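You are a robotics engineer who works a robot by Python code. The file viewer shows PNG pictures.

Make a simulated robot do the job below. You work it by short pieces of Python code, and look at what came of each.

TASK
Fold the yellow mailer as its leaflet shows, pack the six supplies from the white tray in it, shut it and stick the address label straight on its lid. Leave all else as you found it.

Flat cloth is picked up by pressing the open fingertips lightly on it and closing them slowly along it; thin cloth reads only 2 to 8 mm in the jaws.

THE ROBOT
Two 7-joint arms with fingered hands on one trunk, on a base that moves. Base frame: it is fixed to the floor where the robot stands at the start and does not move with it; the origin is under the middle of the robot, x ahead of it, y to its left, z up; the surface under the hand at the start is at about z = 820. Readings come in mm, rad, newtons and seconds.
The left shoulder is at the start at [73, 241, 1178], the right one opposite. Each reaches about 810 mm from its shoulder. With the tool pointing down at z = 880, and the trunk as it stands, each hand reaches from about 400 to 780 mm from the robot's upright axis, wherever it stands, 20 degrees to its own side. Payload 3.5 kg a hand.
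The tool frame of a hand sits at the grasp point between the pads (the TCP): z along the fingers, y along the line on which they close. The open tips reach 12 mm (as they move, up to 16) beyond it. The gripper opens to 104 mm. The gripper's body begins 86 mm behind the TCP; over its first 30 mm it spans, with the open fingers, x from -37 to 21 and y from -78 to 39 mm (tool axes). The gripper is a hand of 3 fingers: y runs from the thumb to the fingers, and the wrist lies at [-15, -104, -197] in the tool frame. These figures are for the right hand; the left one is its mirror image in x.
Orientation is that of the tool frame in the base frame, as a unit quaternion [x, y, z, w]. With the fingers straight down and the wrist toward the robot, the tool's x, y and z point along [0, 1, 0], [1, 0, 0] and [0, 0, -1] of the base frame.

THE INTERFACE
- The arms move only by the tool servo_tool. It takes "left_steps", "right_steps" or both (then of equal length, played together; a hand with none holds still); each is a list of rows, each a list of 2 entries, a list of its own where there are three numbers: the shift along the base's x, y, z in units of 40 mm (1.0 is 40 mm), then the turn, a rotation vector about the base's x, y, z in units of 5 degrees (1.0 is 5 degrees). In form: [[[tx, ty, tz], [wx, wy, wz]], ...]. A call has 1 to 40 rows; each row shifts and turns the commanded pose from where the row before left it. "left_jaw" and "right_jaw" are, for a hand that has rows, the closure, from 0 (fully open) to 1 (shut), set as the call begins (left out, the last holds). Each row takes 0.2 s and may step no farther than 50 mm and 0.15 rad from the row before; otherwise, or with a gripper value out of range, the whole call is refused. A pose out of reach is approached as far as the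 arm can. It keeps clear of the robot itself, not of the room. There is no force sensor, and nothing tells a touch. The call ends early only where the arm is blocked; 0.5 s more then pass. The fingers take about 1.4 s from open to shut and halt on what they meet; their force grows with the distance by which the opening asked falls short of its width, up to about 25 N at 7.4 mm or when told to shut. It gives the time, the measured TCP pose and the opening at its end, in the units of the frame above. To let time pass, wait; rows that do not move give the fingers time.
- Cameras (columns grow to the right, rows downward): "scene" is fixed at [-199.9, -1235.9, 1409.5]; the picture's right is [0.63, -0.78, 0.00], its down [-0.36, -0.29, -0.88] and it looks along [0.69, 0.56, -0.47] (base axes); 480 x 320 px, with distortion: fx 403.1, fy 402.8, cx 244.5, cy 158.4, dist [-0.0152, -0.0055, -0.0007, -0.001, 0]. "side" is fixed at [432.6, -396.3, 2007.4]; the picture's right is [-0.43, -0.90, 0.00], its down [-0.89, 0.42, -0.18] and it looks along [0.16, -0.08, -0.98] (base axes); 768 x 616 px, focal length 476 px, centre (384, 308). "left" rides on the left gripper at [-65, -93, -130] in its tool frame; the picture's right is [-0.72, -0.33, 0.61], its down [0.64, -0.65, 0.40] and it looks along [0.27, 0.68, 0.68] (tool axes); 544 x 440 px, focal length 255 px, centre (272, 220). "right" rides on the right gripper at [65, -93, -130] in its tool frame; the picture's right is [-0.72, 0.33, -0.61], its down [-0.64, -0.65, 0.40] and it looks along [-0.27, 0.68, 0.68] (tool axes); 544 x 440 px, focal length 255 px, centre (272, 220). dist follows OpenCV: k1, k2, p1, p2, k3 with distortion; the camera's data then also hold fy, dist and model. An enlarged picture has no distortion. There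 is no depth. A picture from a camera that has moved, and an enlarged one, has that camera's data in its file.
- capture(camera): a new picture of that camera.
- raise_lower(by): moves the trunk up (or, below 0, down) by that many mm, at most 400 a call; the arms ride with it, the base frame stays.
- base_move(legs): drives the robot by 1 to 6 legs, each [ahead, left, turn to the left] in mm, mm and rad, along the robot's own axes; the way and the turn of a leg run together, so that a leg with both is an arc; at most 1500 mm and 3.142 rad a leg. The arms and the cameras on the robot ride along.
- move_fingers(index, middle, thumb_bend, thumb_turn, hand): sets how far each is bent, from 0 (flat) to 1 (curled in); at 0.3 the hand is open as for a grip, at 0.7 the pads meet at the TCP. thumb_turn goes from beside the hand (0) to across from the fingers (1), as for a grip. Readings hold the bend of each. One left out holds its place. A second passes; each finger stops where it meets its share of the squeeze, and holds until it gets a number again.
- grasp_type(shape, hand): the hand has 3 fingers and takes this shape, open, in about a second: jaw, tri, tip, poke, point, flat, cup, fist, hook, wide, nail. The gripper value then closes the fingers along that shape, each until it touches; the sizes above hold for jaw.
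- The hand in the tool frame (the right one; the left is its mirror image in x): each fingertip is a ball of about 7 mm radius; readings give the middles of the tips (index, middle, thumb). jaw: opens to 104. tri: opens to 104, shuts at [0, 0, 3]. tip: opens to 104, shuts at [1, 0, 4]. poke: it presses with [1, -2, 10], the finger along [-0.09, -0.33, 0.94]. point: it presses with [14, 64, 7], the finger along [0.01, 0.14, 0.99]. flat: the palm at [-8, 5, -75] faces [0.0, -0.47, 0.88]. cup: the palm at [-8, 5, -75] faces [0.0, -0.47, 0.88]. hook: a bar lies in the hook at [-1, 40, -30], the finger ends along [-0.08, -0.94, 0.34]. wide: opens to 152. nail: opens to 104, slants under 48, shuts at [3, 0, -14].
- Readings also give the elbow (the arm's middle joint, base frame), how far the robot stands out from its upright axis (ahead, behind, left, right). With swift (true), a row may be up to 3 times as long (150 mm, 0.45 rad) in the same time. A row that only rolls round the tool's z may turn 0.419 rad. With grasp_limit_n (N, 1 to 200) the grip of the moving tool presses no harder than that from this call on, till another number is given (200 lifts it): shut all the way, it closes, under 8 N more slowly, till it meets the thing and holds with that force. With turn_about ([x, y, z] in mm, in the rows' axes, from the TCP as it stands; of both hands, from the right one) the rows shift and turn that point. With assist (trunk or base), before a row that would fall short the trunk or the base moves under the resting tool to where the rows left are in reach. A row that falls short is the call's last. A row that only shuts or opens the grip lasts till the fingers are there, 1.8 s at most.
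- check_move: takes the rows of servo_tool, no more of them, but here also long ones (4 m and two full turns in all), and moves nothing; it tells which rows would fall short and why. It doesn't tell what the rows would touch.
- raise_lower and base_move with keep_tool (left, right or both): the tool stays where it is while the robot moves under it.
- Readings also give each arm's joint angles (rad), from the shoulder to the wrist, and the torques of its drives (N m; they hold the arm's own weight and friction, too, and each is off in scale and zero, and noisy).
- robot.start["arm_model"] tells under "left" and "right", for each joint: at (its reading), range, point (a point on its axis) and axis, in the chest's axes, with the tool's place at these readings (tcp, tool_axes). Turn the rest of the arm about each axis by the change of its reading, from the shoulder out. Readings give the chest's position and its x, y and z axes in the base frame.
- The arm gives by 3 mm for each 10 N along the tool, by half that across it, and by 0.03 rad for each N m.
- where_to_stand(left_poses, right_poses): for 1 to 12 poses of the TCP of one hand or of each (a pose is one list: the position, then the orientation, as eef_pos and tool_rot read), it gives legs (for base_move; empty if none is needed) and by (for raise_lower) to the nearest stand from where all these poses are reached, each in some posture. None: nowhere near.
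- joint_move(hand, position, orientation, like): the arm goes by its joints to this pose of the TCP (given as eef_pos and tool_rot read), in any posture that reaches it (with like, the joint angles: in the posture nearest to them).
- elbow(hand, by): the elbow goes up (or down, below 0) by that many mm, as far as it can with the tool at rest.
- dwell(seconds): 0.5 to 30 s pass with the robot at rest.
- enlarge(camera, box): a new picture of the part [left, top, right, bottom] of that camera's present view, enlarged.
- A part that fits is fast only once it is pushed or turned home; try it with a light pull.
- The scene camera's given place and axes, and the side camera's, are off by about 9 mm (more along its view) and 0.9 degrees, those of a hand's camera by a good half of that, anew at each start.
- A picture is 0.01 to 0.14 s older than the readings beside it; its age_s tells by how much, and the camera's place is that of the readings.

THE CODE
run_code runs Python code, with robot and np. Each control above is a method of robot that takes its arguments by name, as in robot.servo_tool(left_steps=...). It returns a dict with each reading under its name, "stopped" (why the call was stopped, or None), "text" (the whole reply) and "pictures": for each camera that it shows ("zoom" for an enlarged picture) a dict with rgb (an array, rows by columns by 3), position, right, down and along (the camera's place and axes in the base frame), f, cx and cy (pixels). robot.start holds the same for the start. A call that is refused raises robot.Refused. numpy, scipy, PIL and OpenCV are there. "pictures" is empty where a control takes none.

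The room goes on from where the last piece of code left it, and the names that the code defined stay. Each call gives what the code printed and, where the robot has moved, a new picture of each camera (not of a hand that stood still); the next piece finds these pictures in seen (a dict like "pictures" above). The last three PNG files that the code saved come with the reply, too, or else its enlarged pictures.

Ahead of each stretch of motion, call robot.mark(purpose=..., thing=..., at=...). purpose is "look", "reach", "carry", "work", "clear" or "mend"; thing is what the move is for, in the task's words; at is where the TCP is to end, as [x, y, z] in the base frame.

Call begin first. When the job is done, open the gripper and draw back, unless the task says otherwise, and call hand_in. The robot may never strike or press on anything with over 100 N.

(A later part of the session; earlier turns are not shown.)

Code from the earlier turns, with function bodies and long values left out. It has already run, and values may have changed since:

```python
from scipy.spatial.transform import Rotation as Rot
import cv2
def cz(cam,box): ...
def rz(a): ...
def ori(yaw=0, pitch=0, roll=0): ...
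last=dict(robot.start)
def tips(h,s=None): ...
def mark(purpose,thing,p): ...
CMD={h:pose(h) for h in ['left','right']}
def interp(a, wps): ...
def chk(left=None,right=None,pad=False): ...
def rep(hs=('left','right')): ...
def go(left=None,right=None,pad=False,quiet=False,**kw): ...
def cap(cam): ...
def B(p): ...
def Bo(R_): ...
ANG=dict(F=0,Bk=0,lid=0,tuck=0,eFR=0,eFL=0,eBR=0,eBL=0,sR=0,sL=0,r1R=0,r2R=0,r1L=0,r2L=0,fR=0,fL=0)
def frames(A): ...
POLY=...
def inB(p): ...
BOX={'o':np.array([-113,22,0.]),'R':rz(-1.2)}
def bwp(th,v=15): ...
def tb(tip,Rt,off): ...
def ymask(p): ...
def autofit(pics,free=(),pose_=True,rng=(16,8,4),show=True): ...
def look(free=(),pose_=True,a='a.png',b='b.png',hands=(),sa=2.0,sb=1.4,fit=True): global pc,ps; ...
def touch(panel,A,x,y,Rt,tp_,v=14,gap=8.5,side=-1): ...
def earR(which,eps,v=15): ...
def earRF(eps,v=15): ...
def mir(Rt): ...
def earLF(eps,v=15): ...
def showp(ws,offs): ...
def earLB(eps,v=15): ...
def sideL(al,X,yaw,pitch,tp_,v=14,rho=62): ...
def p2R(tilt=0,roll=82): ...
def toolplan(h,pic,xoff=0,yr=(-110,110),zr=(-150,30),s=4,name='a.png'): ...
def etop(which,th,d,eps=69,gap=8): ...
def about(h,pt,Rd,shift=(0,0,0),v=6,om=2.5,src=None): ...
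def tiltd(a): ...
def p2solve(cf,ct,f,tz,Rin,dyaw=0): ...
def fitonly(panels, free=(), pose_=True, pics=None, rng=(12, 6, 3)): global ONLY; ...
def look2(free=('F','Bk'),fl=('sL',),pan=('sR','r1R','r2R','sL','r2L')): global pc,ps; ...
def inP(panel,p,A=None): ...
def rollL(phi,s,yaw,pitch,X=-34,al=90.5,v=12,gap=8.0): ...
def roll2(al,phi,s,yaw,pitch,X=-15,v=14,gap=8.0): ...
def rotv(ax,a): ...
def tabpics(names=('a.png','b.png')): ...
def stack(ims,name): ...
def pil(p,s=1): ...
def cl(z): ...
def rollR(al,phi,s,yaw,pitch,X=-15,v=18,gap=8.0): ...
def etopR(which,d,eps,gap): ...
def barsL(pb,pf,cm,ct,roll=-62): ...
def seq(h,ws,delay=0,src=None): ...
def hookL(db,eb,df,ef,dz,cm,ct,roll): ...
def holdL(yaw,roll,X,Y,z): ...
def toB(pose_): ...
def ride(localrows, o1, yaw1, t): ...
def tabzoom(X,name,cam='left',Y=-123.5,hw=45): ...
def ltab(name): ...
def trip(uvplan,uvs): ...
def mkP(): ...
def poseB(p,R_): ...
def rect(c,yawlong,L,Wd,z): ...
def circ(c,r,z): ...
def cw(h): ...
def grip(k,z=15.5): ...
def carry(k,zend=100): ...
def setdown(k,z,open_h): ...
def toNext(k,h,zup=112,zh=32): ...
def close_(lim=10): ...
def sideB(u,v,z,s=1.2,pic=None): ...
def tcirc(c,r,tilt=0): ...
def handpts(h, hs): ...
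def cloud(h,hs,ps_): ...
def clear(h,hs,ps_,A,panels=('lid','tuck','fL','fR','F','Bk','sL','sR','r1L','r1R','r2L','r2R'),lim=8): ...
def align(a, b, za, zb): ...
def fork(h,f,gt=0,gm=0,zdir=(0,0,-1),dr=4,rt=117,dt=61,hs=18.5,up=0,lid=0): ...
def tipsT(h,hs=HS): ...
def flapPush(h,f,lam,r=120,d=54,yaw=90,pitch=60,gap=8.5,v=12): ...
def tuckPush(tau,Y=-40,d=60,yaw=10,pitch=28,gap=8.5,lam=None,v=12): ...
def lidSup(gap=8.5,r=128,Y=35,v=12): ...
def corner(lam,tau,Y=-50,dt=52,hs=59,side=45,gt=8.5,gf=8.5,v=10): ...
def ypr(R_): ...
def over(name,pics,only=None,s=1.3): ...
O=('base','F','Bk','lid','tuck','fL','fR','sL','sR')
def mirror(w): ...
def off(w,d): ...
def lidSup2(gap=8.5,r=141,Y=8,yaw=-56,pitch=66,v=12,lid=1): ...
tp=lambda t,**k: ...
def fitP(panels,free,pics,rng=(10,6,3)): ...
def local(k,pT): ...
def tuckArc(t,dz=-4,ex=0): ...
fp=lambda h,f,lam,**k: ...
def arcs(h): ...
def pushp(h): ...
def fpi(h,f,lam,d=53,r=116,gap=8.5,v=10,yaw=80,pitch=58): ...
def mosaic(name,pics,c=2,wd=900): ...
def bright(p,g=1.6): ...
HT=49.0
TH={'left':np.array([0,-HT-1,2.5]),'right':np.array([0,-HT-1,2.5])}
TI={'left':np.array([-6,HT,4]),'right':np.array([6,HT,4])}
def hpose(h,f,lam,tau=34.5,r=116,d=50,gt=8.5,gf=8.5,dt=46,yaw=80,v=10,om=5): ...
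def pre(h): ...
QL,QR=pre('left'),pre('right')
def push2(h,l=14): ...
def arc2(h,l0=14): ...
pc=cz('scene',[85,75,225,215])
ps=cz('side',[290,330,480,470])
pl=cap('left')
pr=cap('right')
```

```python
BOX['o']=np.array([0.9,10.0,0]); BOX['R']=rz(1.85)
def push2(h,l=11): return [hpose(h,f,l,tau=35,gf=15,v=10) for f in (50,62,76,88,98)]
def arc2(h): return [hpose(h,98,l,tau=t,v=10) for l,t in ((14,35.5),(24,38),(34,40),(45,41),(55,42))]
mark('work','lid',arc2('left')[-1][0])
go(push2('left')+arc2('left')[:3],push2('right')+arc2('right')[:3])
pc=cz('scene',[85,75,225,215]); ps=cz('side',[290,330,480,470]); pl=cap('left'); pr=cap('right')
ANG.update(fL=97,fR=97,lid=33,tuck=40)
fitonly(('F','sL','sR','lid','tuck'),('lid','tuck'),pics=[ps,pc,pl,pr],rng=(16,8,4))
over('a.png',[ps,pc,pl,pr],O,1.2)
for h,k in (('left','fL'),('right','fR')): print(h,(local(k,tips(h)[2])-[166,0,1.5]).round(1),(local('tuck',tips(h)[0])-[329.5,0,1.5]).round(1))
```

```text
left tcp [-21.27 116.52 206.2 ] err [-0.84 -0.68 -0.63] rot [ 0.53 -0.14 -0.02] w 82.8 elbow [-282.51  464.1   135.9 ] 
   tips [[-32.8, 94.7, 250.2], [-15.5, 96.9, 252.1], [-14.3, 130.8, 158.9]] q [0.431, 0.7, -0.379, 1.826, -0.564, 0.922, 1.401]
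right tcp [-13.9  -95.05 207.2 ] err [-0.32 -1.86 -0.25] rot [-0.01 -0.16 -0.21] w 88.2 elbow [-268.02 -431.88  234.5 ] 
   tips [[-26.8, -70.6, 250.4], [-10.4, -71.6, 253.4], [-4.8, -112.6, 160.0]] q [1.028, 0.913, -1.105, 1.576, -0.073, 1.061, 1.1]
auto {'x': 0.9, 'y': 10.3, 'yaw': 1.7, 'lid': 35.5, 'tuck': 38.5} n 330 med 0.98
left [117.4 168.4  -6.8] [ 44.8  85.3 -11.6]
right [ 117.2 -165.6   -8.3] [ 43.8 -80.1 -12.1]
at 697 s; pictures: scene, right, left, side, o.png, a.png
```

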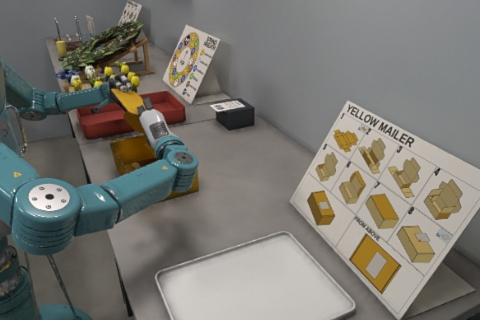

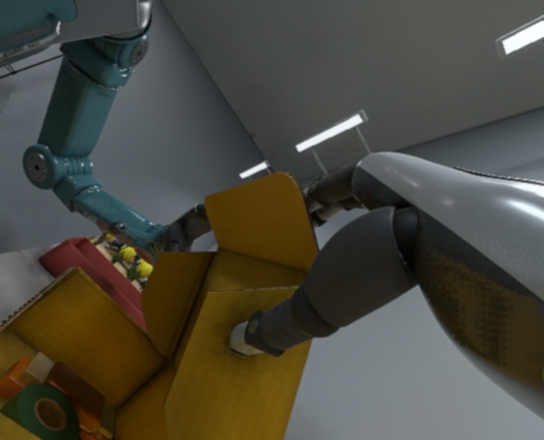

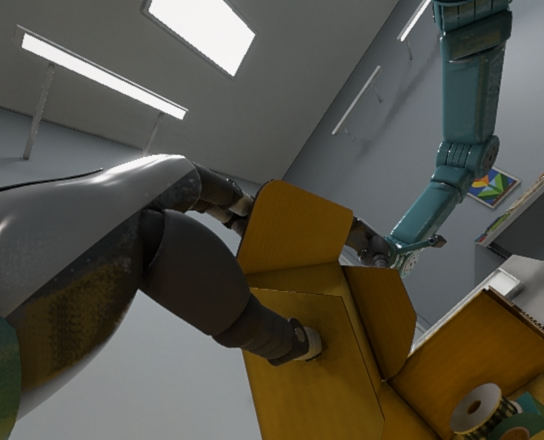

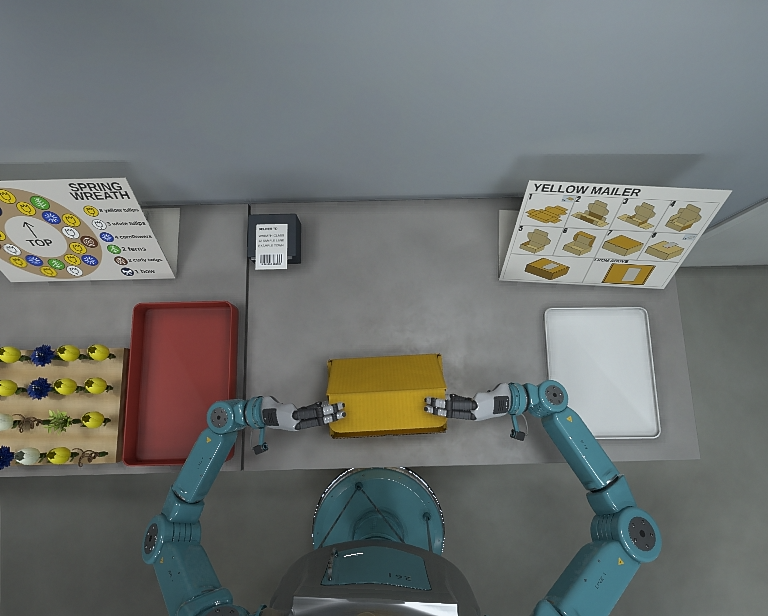

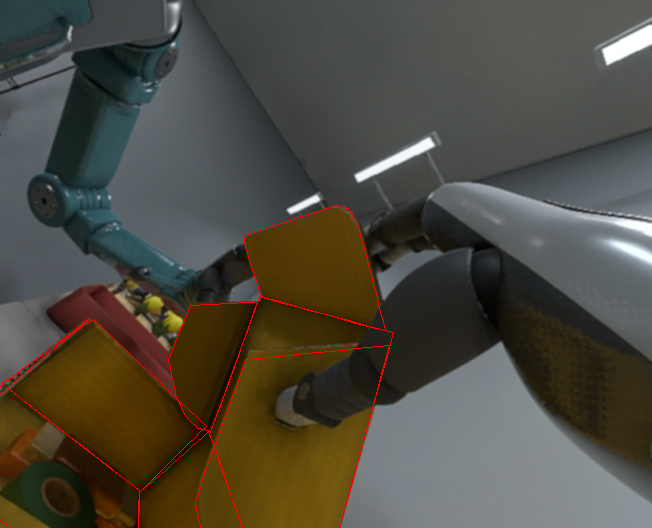

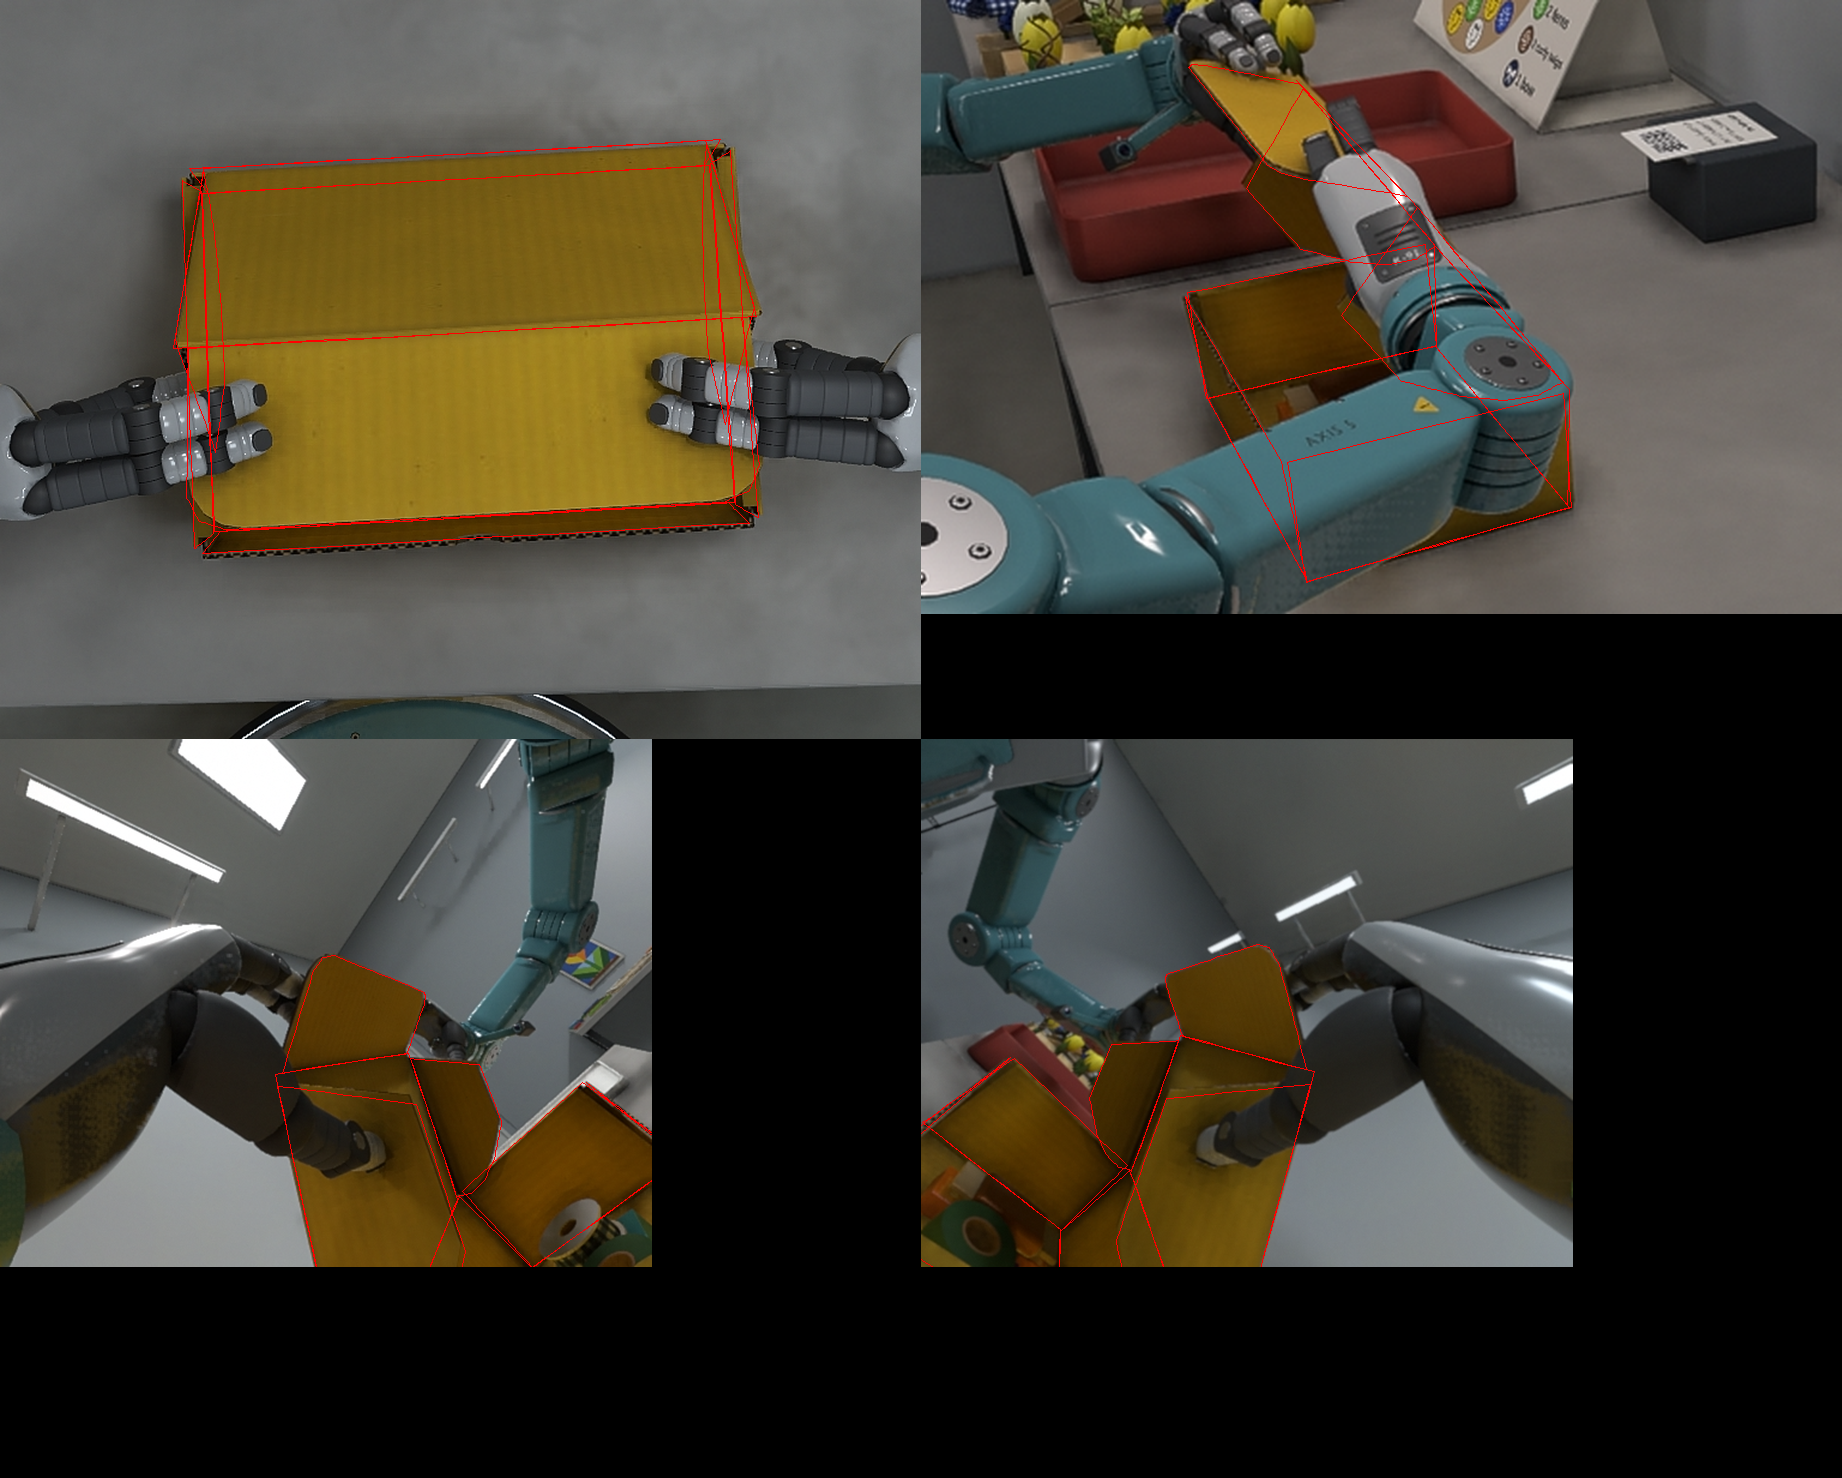

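```python
def arc3(h): return [hpose(h,97,l,tau=39,v=11) for l in (45,55)]
go(arc3('left'),arc3('right'),quiet=True)
pc=cz('scene',[85,75,225,215]); ps=cz('side',[290,330,480,470]); pl=cap('left'); pr=cap('right')
ANG.update(fL=96,fR=96,lid=56,tuck=39)
fitonly(('F','sL','sR','lid','tuck'),('lid','tuck'),pics=[ps,pc,pl,pr],rng=(12,6,4))
rep()
over('a.png',[ps,pc,pl,pr],O,1.2)
for h,k in (('left','fL'),('right','fR')): print(h,(local(k,tips(h)[2])-[166,0,1.5]).round(1),(local('tuck',tips(h)[0])-[329.5,0,1.5]).round(1))
```

```text
auto {'x': 0.5, 'y': 9.2, 'yaw': 2.1, 'lid': 57.6, 'tuck': 34.9} n 348 med 1.57
left tcp [-58.62 119.58 159.6 ] err [-1.84  1.68 -0.56] rot [-0.18  0.24  0.07] w 75.3 elbow [-293.64  449.01  120.4 ] 
   tips [[-83.2, 100.4, 193.5], [-67.6, 102.0, 199.8], [-40.4, 129.8, 122.7]] q [0.38, 0.651, -0.374, 1.744, -0.621, 1.203, 1.073]
right tcp [-50.66 -95.45 159.1 ] err [ 0.07 -0.33 -1.62] rot [-0.1  -0.25  0.03] w 88.5 elbow [-276.54 -425.99  213.8 ] 
   tips [[-78.6, -72.4, 195.3], [-64.1, -71.2, 203.8], [-26.1, -114.3, 115.9]] q [0.929, 0.894, -1.084, 1.543, -0.194, 1.251, 0.784]
left [125.2 164.5  -6.7] [ 40.8  94.2 -10.3]
right [ 116.8 -166.6   -7.4] [ 42.6 -78.6 -12.1]
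at 699 s; pictures: scene, right, left, side, o.png, a.png
```

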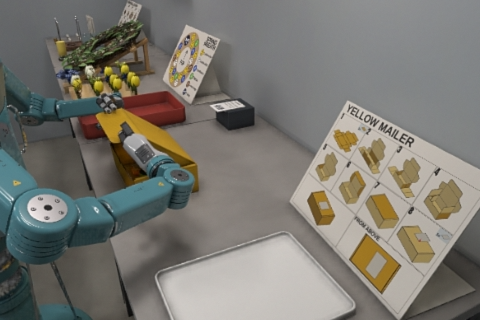

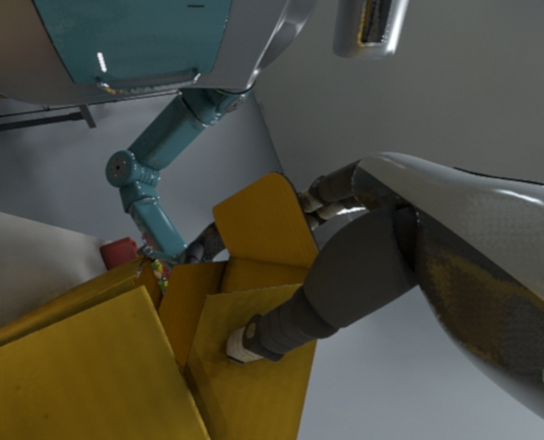

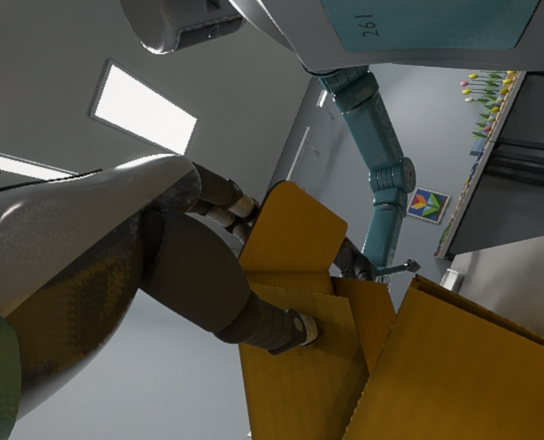

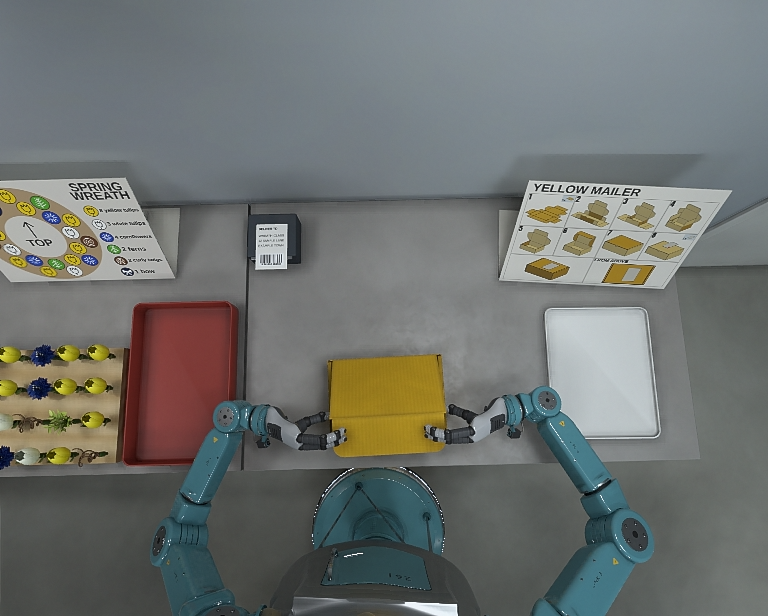

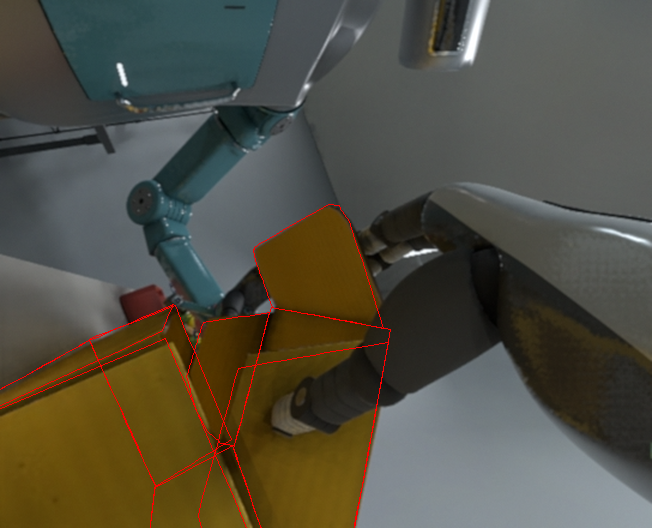

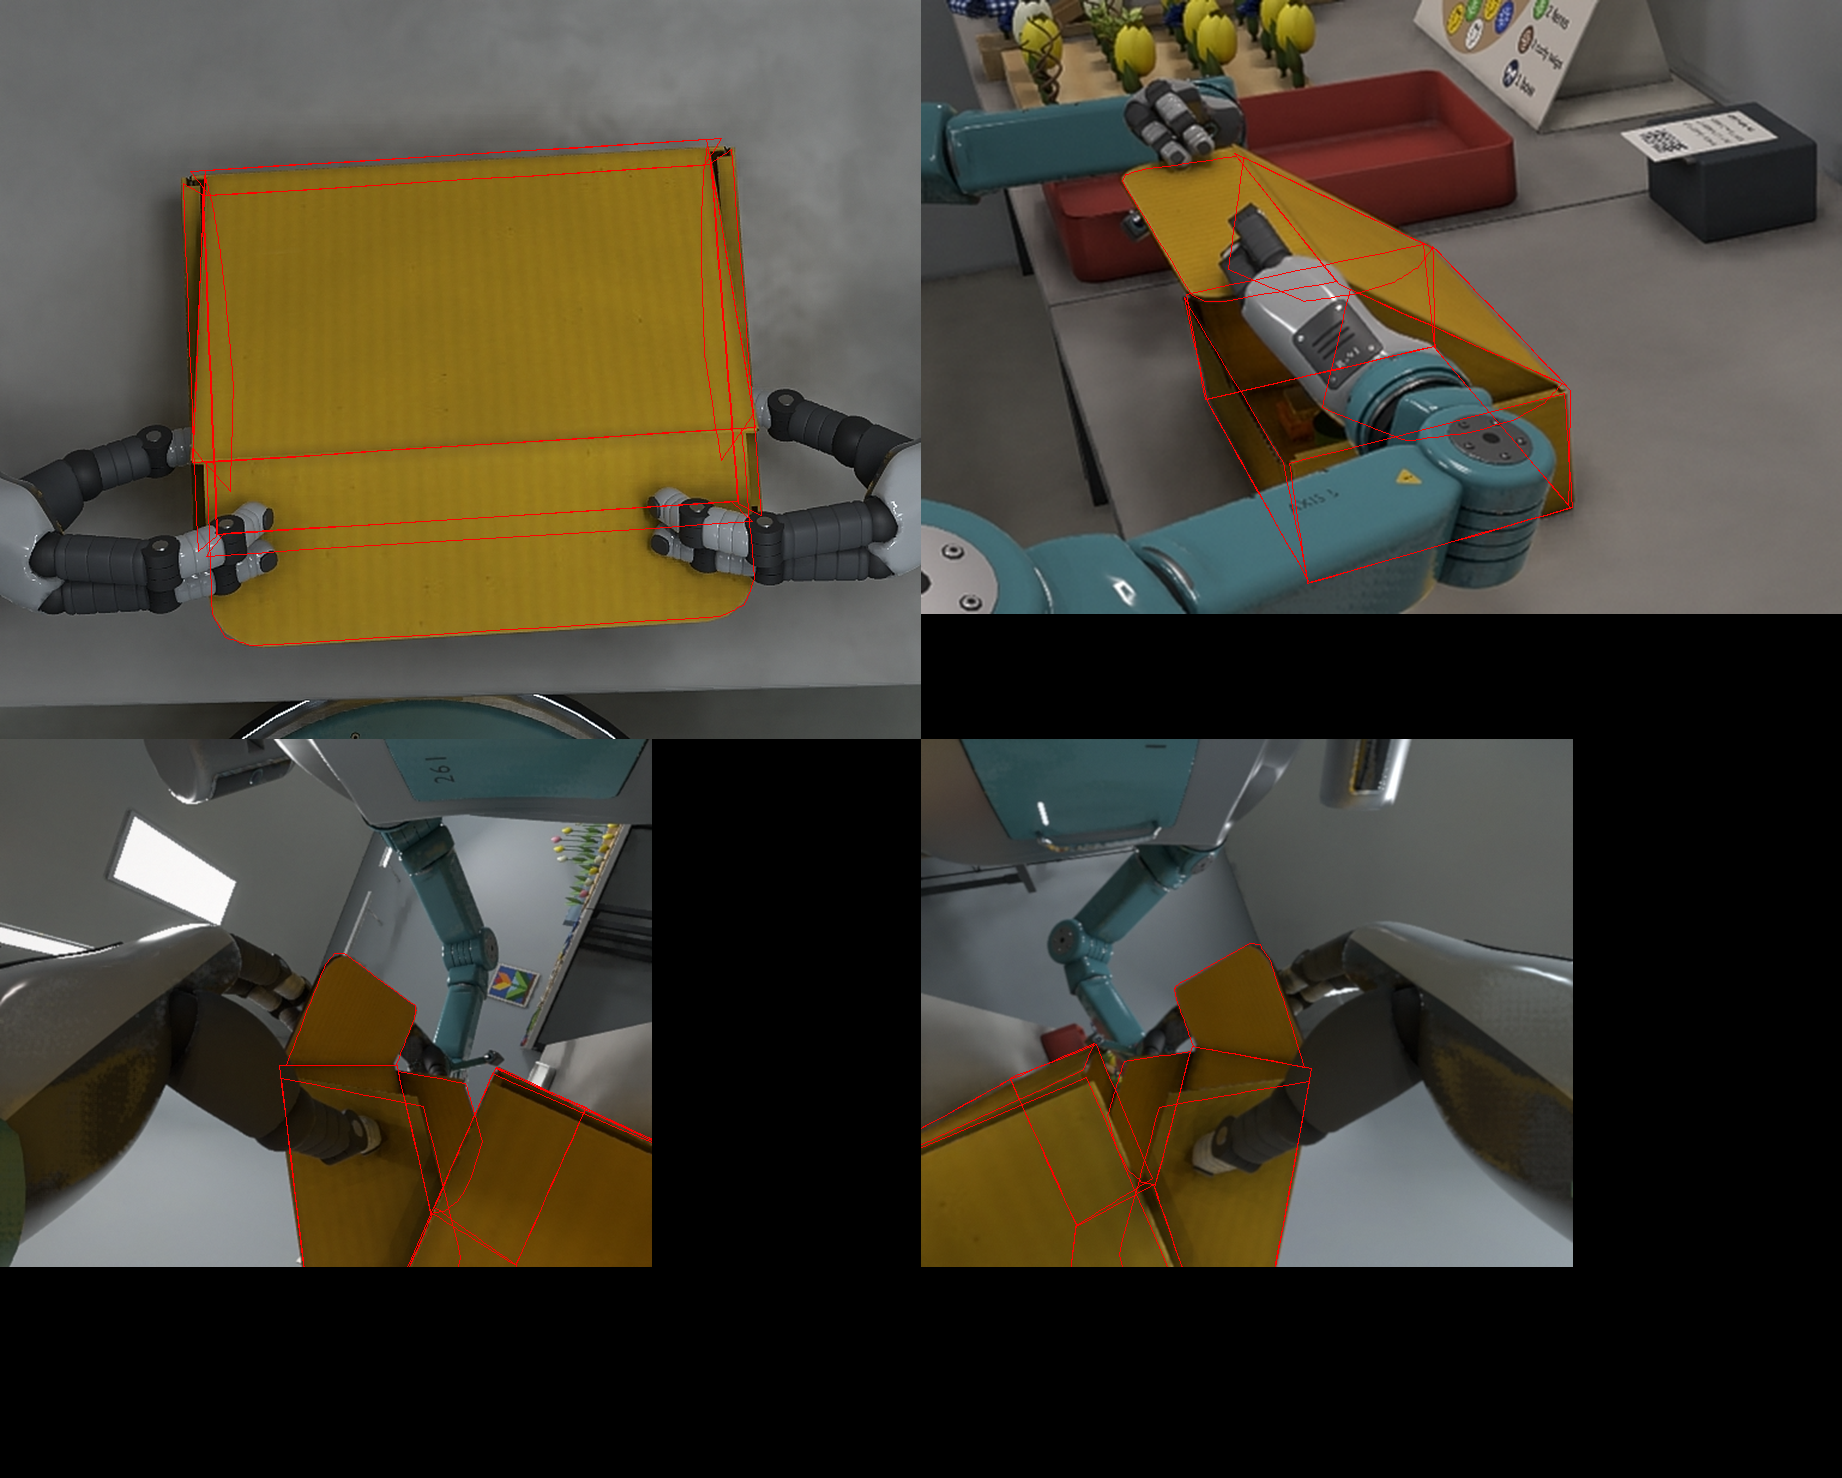

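```python
ANG.update(Bk=87,lid=56,tuck=37)
fitonly(('F','sL','sR','lid','tuck'),('Bk','lid','tuck'),pose_=False,pics=[ps,pc,pl,pr],rng=(8,5,3))
BOX['o']=np.array([0.9,10.0,0]); BOX['R']=rz(1.85)
fitonly(('F','sL','sR','lid','tuck'),('Bk','lid','tuck'),pose_=False,pics=[ps,pc,pl,pr],rng=(8,5,3))
over('a.png',[ps,pc,pl,pr],O,1.2)
print(last['left_fingertips'],last['right_fingertips'])
THL=np.array([0,-33.8,2.]); MR=np.array([-11.,25,4])
def lidThumb(lid,r=72,Y=34,gap=8.5,yaw=-78,pitch=38,v=10):
    R_=Bo(ori(yaw,pitch)); q=B((frames(dict(ANG,lid=lid))['lid']@[166+r,Y,1.5-gap,1])[:3]); return (q-R_@THL,R_,v)
def tuckF(tau,lid,d=50,Y=2,gap=9,yaw=42,pitch=40,v=9):
    R_=Bo(ori(yaw,pitch)); q=B((frames(dict(ANG,lid=lid,tuck=tau))['tuck']@[329.5+d,Y,1.5-gap,1])[:3]); return (q-R_@MR,R_,v)
Lh=ANG['lid']
w=lidThumb(Lh); print(inB(w[0]),'wrist',w[0]+w[1]@[15,-104,-197],clear('left',33,w[:2],ANG,lim=30))
TS=[(37,Lh,57,32),(55,Lh+.5,54,35),(72,Lh+1,52,39),(88,Lh+2,49,43),(104,Lh+3,47,46),(104,65,47,46),(101,69.5,47,46)]
for tau,l,d,pt in TS:
    w=tuckF(tau,l,d,pitch=pt); A=dict(ANG,lid=l,tuck=tau); M=frames(A)
    print(tau,round(l,1),inB(w[0]).round(),'tip',(M['tuck']@[406,0,1.5,1])[[0,2]].round(),'wr',(w[0]+w[1]@[-15,-104,-197]).round(),clear('right',25,w[:2],A,lim=20))
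print((frames(ANG)['F']@[-166,0,1.5,1]))
```

```text
auto {'Bk': 87.3, 'lid': 54.1, 'tuck': 39.3} n 353 med 0.93
auto {'Bk': 87.6, 'lid': 53.9, 'tuck': 39.0} n 356 med 0.93
[[-5.9, 45.5, 4.3], [10.9, 43.3, 4.0], [-1.4, -42.2, 3.8]] [[5.9, 50.8, 3.3], [-11.0, 51.3, 4.0], [0.4, -53.1, 2.4]]
[ 41.72   9.15 157.29] wrist [  8.21 221.41 248.5 ] ['lid/thm0.0 -0', 'tuck/cam0.0 13', 'fL/cam0.0 15']
37 53.9 [-122.   -5.  186.] tip [-117.  187.] wr [-249. -144.  298.] ['tuck/idx0.0 0']
55 54.4 [-120.   -5.  166.] tip [-114.  162.] wr [-251. -147.  268.] ['tuck/mid0.0 0']
72 54.9 [-114.   -5.  148.] tip [-105.  140.] wr [-250. -151.  236.] ['tuck/mid0.0 0']
88 55.9 [-104.   -4.  134.] tip [-92. 121.] wr [-245. -154.  207.] ['tuck/mid0.0 1']
104 56.9 [-94.  -3. 123.] tip [-74. 107.] wr [-236. -155.  185.] ['tuck/mid0.0 1', 'F/thm0.0 18']
104 65 [-100.   -3.  100.] tip [-75.  84.] wr [-243. -156.  162.] ['lid/mid1.8 16', 'tuck/mid0.0 0', 'F/thm0.0 15']
101 69.5 [-104.   -3.   88.] tip [-79.  72.] wr [-247. -156.  150.] ['lid/mid1.8 15', 'tuck/mid0.0 0', 'F/mid0.0 13']
[-87.43   0.    83.43   1.  ]
at 699 s; pictures: o.png, a.png
```

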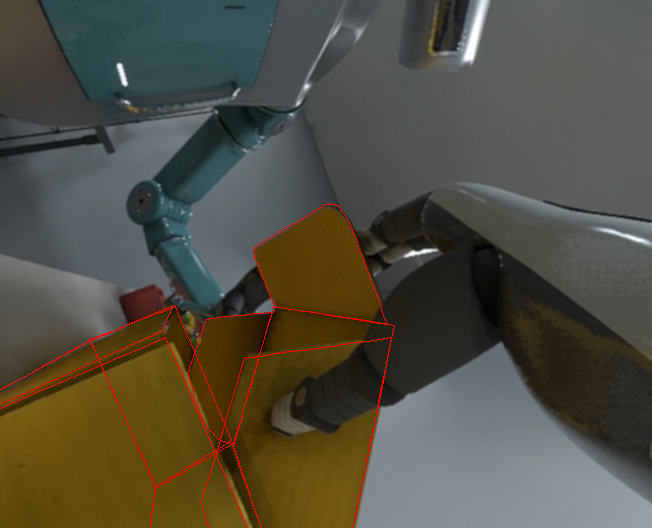

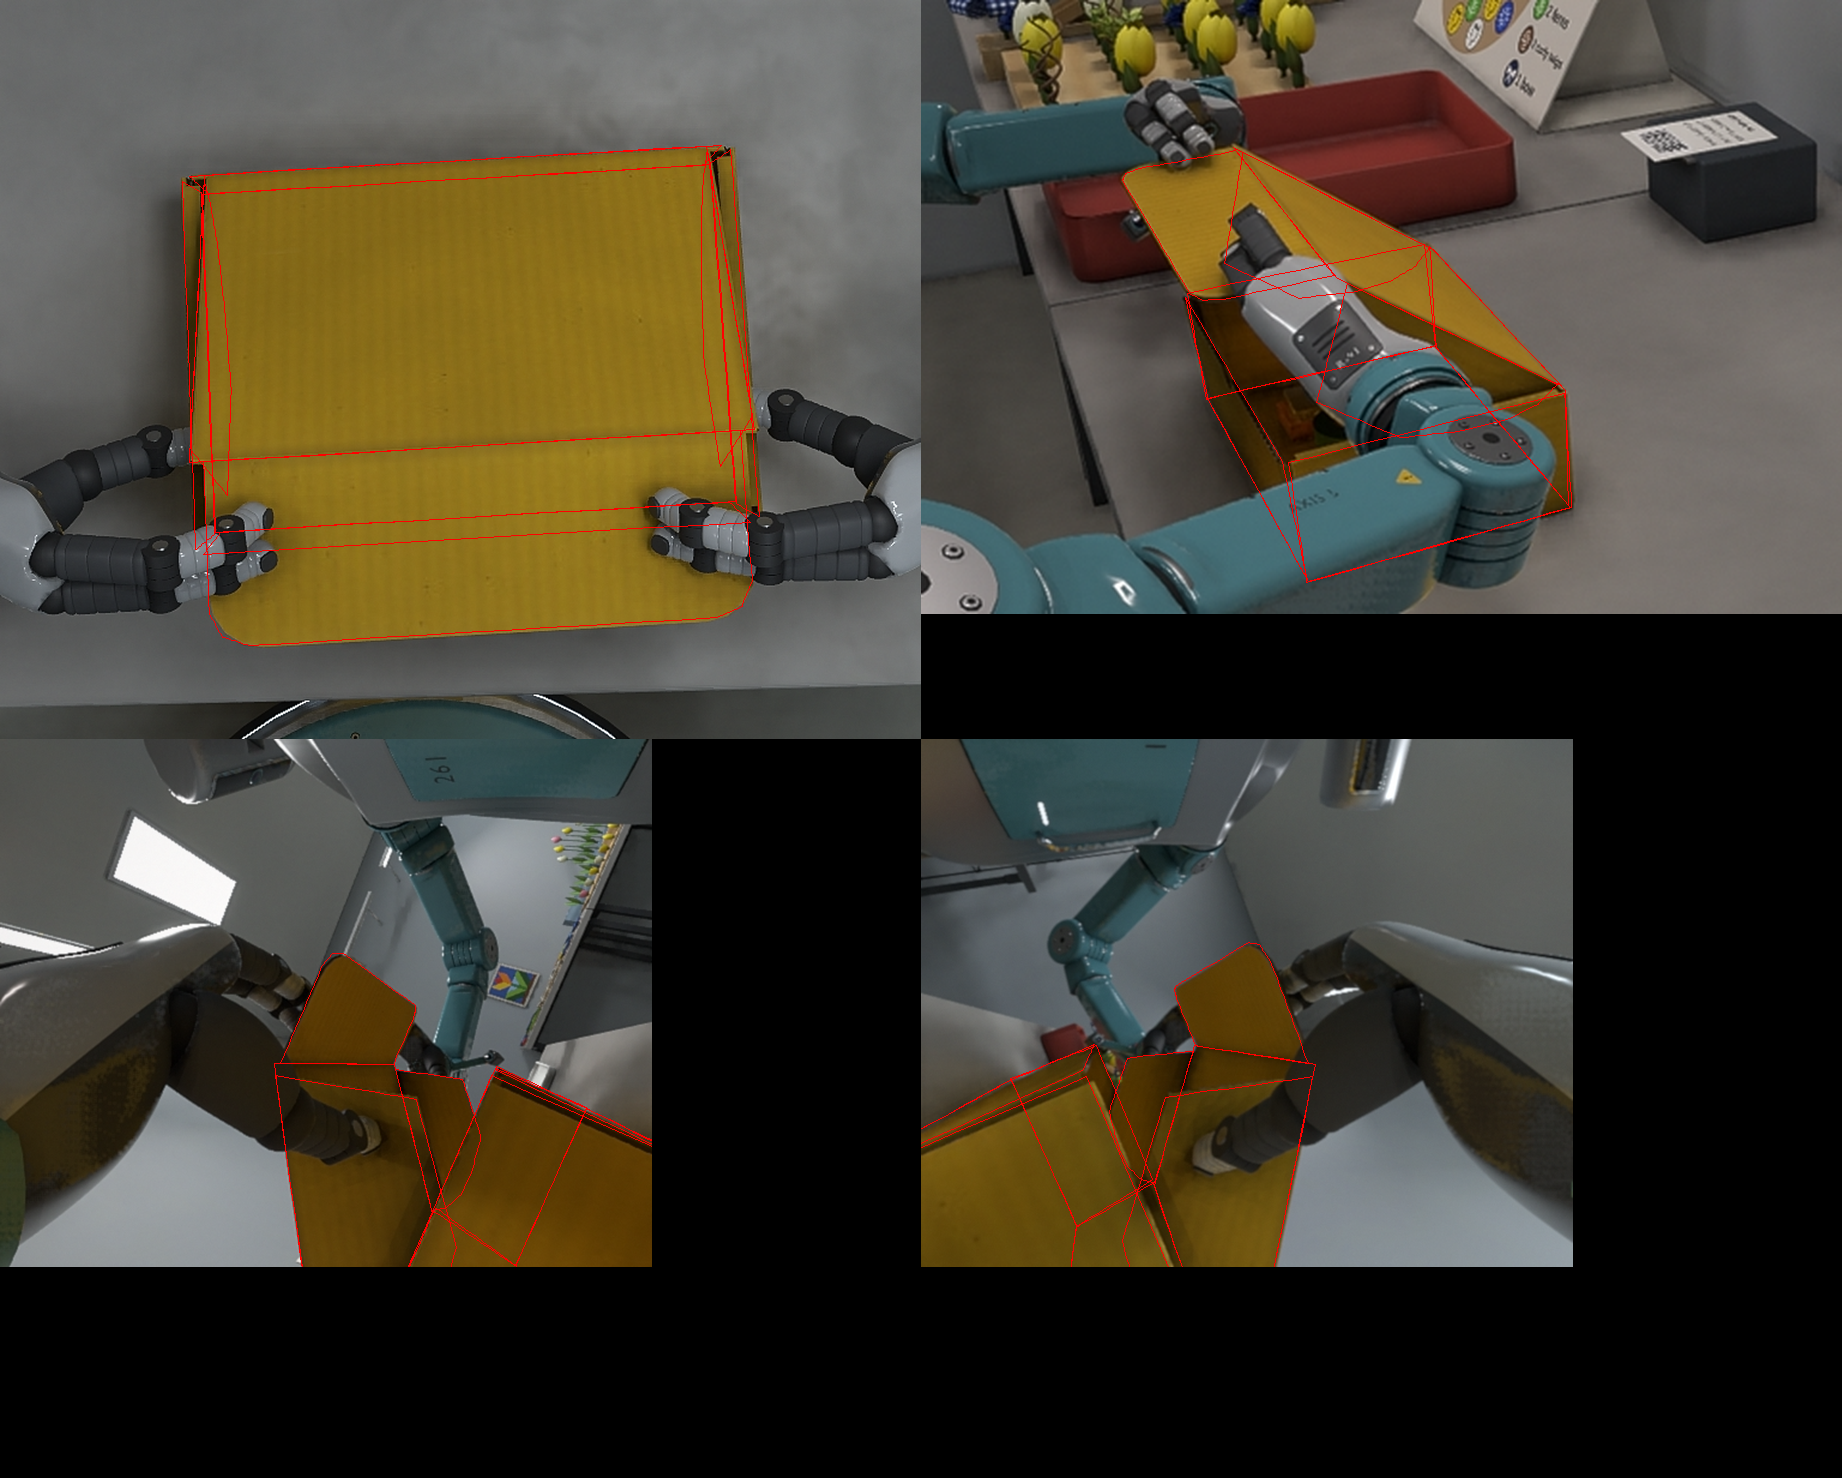

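```python
THL=np.array([0,-49.8,2.8])
lt=lambda lid,**k: lidThumb(lid,**dict(dict(yaw=-86,pitch=32),**k))
Lh=54.2
pL,RL=CMD['left'][:2]; pR,RR=CMD['right'][:2]
w=lt(Lh,gap=28,v=30); Rm=Rot.from_matrix([RL,w[1]]).mean().as_matrix()
l1=[(pL+[0,26,8],RL,13),(B([5,125,215]),Rm,30),(B([38,45,205]),w[1],30),w,lt(Lh,v=8)]
nL=len(interp(CMD['left'],l1))
r1=[(pR+[0,-28,9],RR,14),(B([-70,-135,245]),Bo(ori(66,58,8)),30)]
hov=tuckF(36,Lh,57,pitch=32,gap=20,v=25)
r2=[(B([-112,-50,240]),Bo(ori(48,38)),30),hov]
r3=[tuckF(tau,l,d,pitch=pt) for tau,l,d,pt in TS]
for w_ in interp(CMD['left'],l1): print(inB(w_[0]).round(),clear('left',49,w_,dict(ANG,fL=90),lim=15))
for w_ in interp(CMD['right'],r1): print(inB(w_[0]).round(),clear('right',51,w_,dict(ANG,fR=90),lim=15))
for w_ in interp(r1[-1][:2],r2): print(inB(w_[0]).round(),clear('right',45,w_,dict(ANG,fR=90),lim=15))
sl=seq('left',l1); sr=seq('right',r1,delay=nL-1)
chk(sl,sr+r2+r3,pad=True)
```

```text
[-54. 118. 163.] ['tuck/idx0.0 6', 'fL/thm0.0 2']
[-54. 127. 165.] ['tuck/idx0.0 9', 'fL/thm0.0 11']
[-53. 136. 168.] ['tuck/idx0.0 12']
[-39. 133. 180.] []
[-24. 130. 192.] []
[-10. 128. 203.] []
[  5. 125. 215.] []
[ 13. 105. 212.] []
[ 22.  85. 210.] []
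[ 30.  65. 208.] []
[ 38.  45. 205.] []
[ 45.  19. 192.] []
[ 51.  -7. 179.] []
[ 47.  -7. 174.] ['lid/thm0.0 13']
[ 43.  -7. 169.] ['lid/thm0.0 6']
[ 39.  -7. 163.] ['lid/thm0.0 -0']
[ -55. -113.  164.] ['tuck/idx0.0 7', 'fR/thm0.0 2']
[ -56. -122.  167.] ['tuck/idx0.0 10', 'fR/thm0.0 12']
[ -56. -131.  170.] ['tuck/idx0.0 13']
[ -58. -132.  180.] []
[ -60. -132.  191.] []
[ -62. -133.  202.] []
[ -64. -133.  213.] []
[ -66. -134.  223.] []
[ -68. -134.  234.] []
[ -70. -135.  245.] []
[ -81. -114.  244.] []
[-91. -92. 242.] ['tuck/thm0.0 14']
[-102.  -71.  241.] []
[-112.  -50.  240.] []
[-115.  -35.  226.] []
[-119.  -20.  211.] []
[-122.   -5.  197.] []
49 rows: right hand would fall short: row 23, 24, 25, 26 (row 23: joint 4 at its end (1 is at the shoulder); short by 16.0 mm and 0.07 rad; another posture of the arm reaches the last pose; with assist the robot looks for a place from which the rows are in reach)
left fingertips at the last pose, as now bent (base frame): [[443.0, -453.0, 1003.0], [460.0, -457.0, 1002.0], [472.0, -384.0, 958.0]]
right fingertips at the last pose, as now bent (base frame): [[365.0, -340.0, 941.0], [371.0, -356.0, 941.0], [298.0, -371.0, 867.0]]
at 699 s; pictures: scene, side
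```

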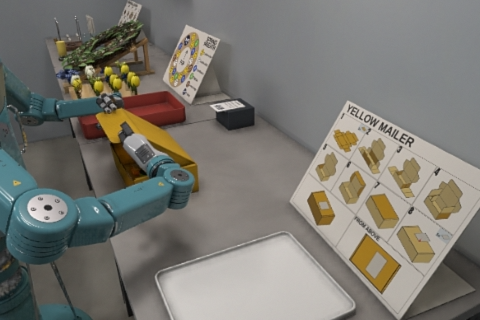

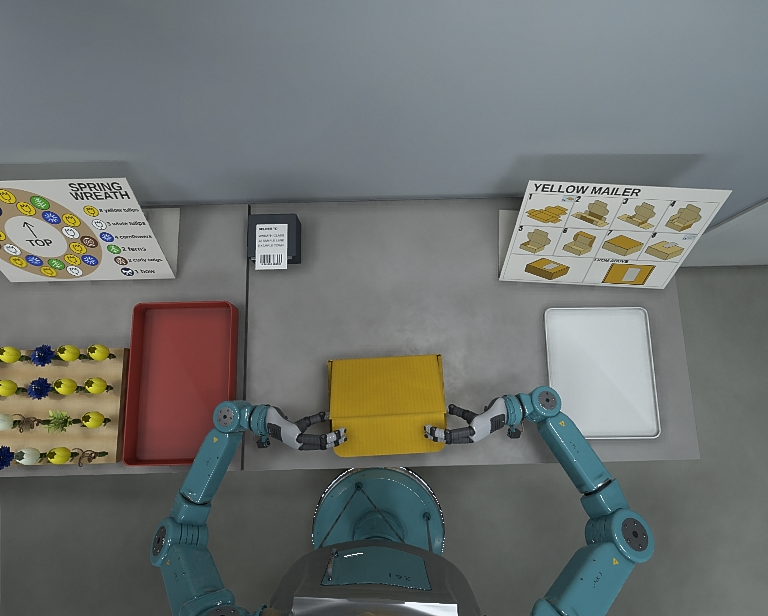

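```python
def clearp(h,hs,ps_,A,panels,parts):
    P,Rr,N=cloud(h,hs,ps_); Pb=inB(P); M=frames(A); out={}
    for k in panels:
        Q=(np.c_[Pb,np.ones(len(Pb))]@np.linalg.inv(M[k]).T)[:,:3]; poly=np.array(POLY[k],np.float32)
        d2=np.array([max(0,-cv2.pointPolygonTest(poly,(float(q[0]),float(q[1])),True)) for q in Q])
        d=np.hypot(d2,np.maximum(abs(Q[:,2]-1.5)-1.5,0))-Rr
        for pt in parts:
            m=min(dd for dd,n in zip(d,N) if n.startswith(pt))
            if m<25: out[k+'/'+pt]=round(m)
    return out
HR=34; MR=np.array([-11.,HR,4])
TS=[(37,Lh,56,36),(55,Lh+.5,53,39),(72,Lh+1,51,42),(88,Lh+2,49,45),(104,Lh+3,47,47),(104,65,47,47),(101,69.5,47,47)]
tf=lambda tau,l,d,pt,**k: tuckF(tau,l,d,pitch=pt,yaw=48,**k)
for t in TS:
    w=tf(*t); print(t,(w[0]+w[1]@[-15,-104,-197]).round(),clearp('right',HR,w[:2],dict(ANG,lid=t[1],tuck=t[0]),('tuck','F'),('idx','mid','thm','body','cam')))
hov=tf(36,Lh,56,36,gap=19,v=22)
r1=[(pR+[0,-28,9],RR,14),(B([-72,-140,232]),Bo(ori(72,60,10)),30)]
r2=[(B([-125,-75,222]),Bo(ori(62,48)),30),hov]
r3=[tf(*t) for t in TS]
for w_ in interp(r1[-1][:2],r2): print(inB(w_[0]).round(),[clear('right',hs,w_,dict(ANG,fR=90),lim=15) for hs in (51,HR)])
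sr=seq('right',r1,delay=nL-1)
chk(sl,sr+r2+r3,pad=True); chk(None,r1+r2+r3[:5])
```

```text
(37, 54.2, 56, 36) [-241. -169.  276.] {'tuck/idx': 0, 'tuck/mid': 0}
(55, 54.7, 53, 39) [-242. -172.  246.] {'tuck/idx': 4, 'tuck/mid': 0}
(72, 55.2, 51, 42) [-239. -175.  218.] {'tuck/idx': 8, 'tuck/mid': 1}
(88, 56.2, 49, 45) [-232. -176.  192.] {'tuck/idx': 10, 'tuck/mid': 0}
(104, 57.2, 47, 47) [-223. -177.  173.] {'tuck/idx': 12, 'tuck/mid': 1, 'F/thm': 16}
(104, 65, 47, 47) [-229. -177.  151.] {'tuck/idx': 13, 'tuck/mid': 0, 'F/idx': 25, 'F/thm': 22}
(101, 69.5, 47, 47) [-233. -178.  139.] {'tuck/idx': 13, 'tuck/mid': 0, 'F/idx': 13, 'F/mid': 13}
[ -90. -118.  229.] [[], []]
[-107.  -97.  225.] [['tuck/thm0.0 9'], ['tuck/thm0.0 5']]
[-125.  -75.  222.] [[], ['tuck/thm0.0 13']]
[-125.  -59.  214.] [[], ['tuck/thm0.0 12']]
[-125.  -44.  206.] [[], ['tuck/thm0.0 14']]
[-124.  -28.  197.] [[], []]
[-124.  -13.  189.] [[], ['tuck/mid0.0 13']]
48 rows: right hand would fall short: row 23, 24, 25, 26, 27, 28, 29, 30, 31, 32, 33 (row 23: joint 4 at its end (1 is at the shoulder); short by 5.0 mm and 0.017 rad; another posture of the arm reaches the last pose; with assist the robot looks for a place from which the rows are in reach)
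left fingertips at the last pose, as now bent (base frame): [[443.0, -453.0, 1004.0], [460.0, -457.0, 1003.0], [471.0, -384.0, 958.0]]
right fingertips at the last pose, as now bent (base frame): [[357.0, -342.0, 935.0], [364.0, -358.0, 935.0], [295.0, -379.0, 860.0]]
28 rows: right hand would fall short: row 13, 14, 15, 16 (row 13: joint 4 at its end (1 is at the shoulder); short by 12.0 mm and 0.052 rad; another posture of the arm reaches the last pose; with assist the robot looks for a place from which the rows are in reach)
right fingertips at the last pose, as now bent (base frame): [[367.0, -346.0, 970.0], [374.0, -362.0, 970.0], [305.0, -383.0, 894.0]]
at 699 s; pictures: scene, side
```

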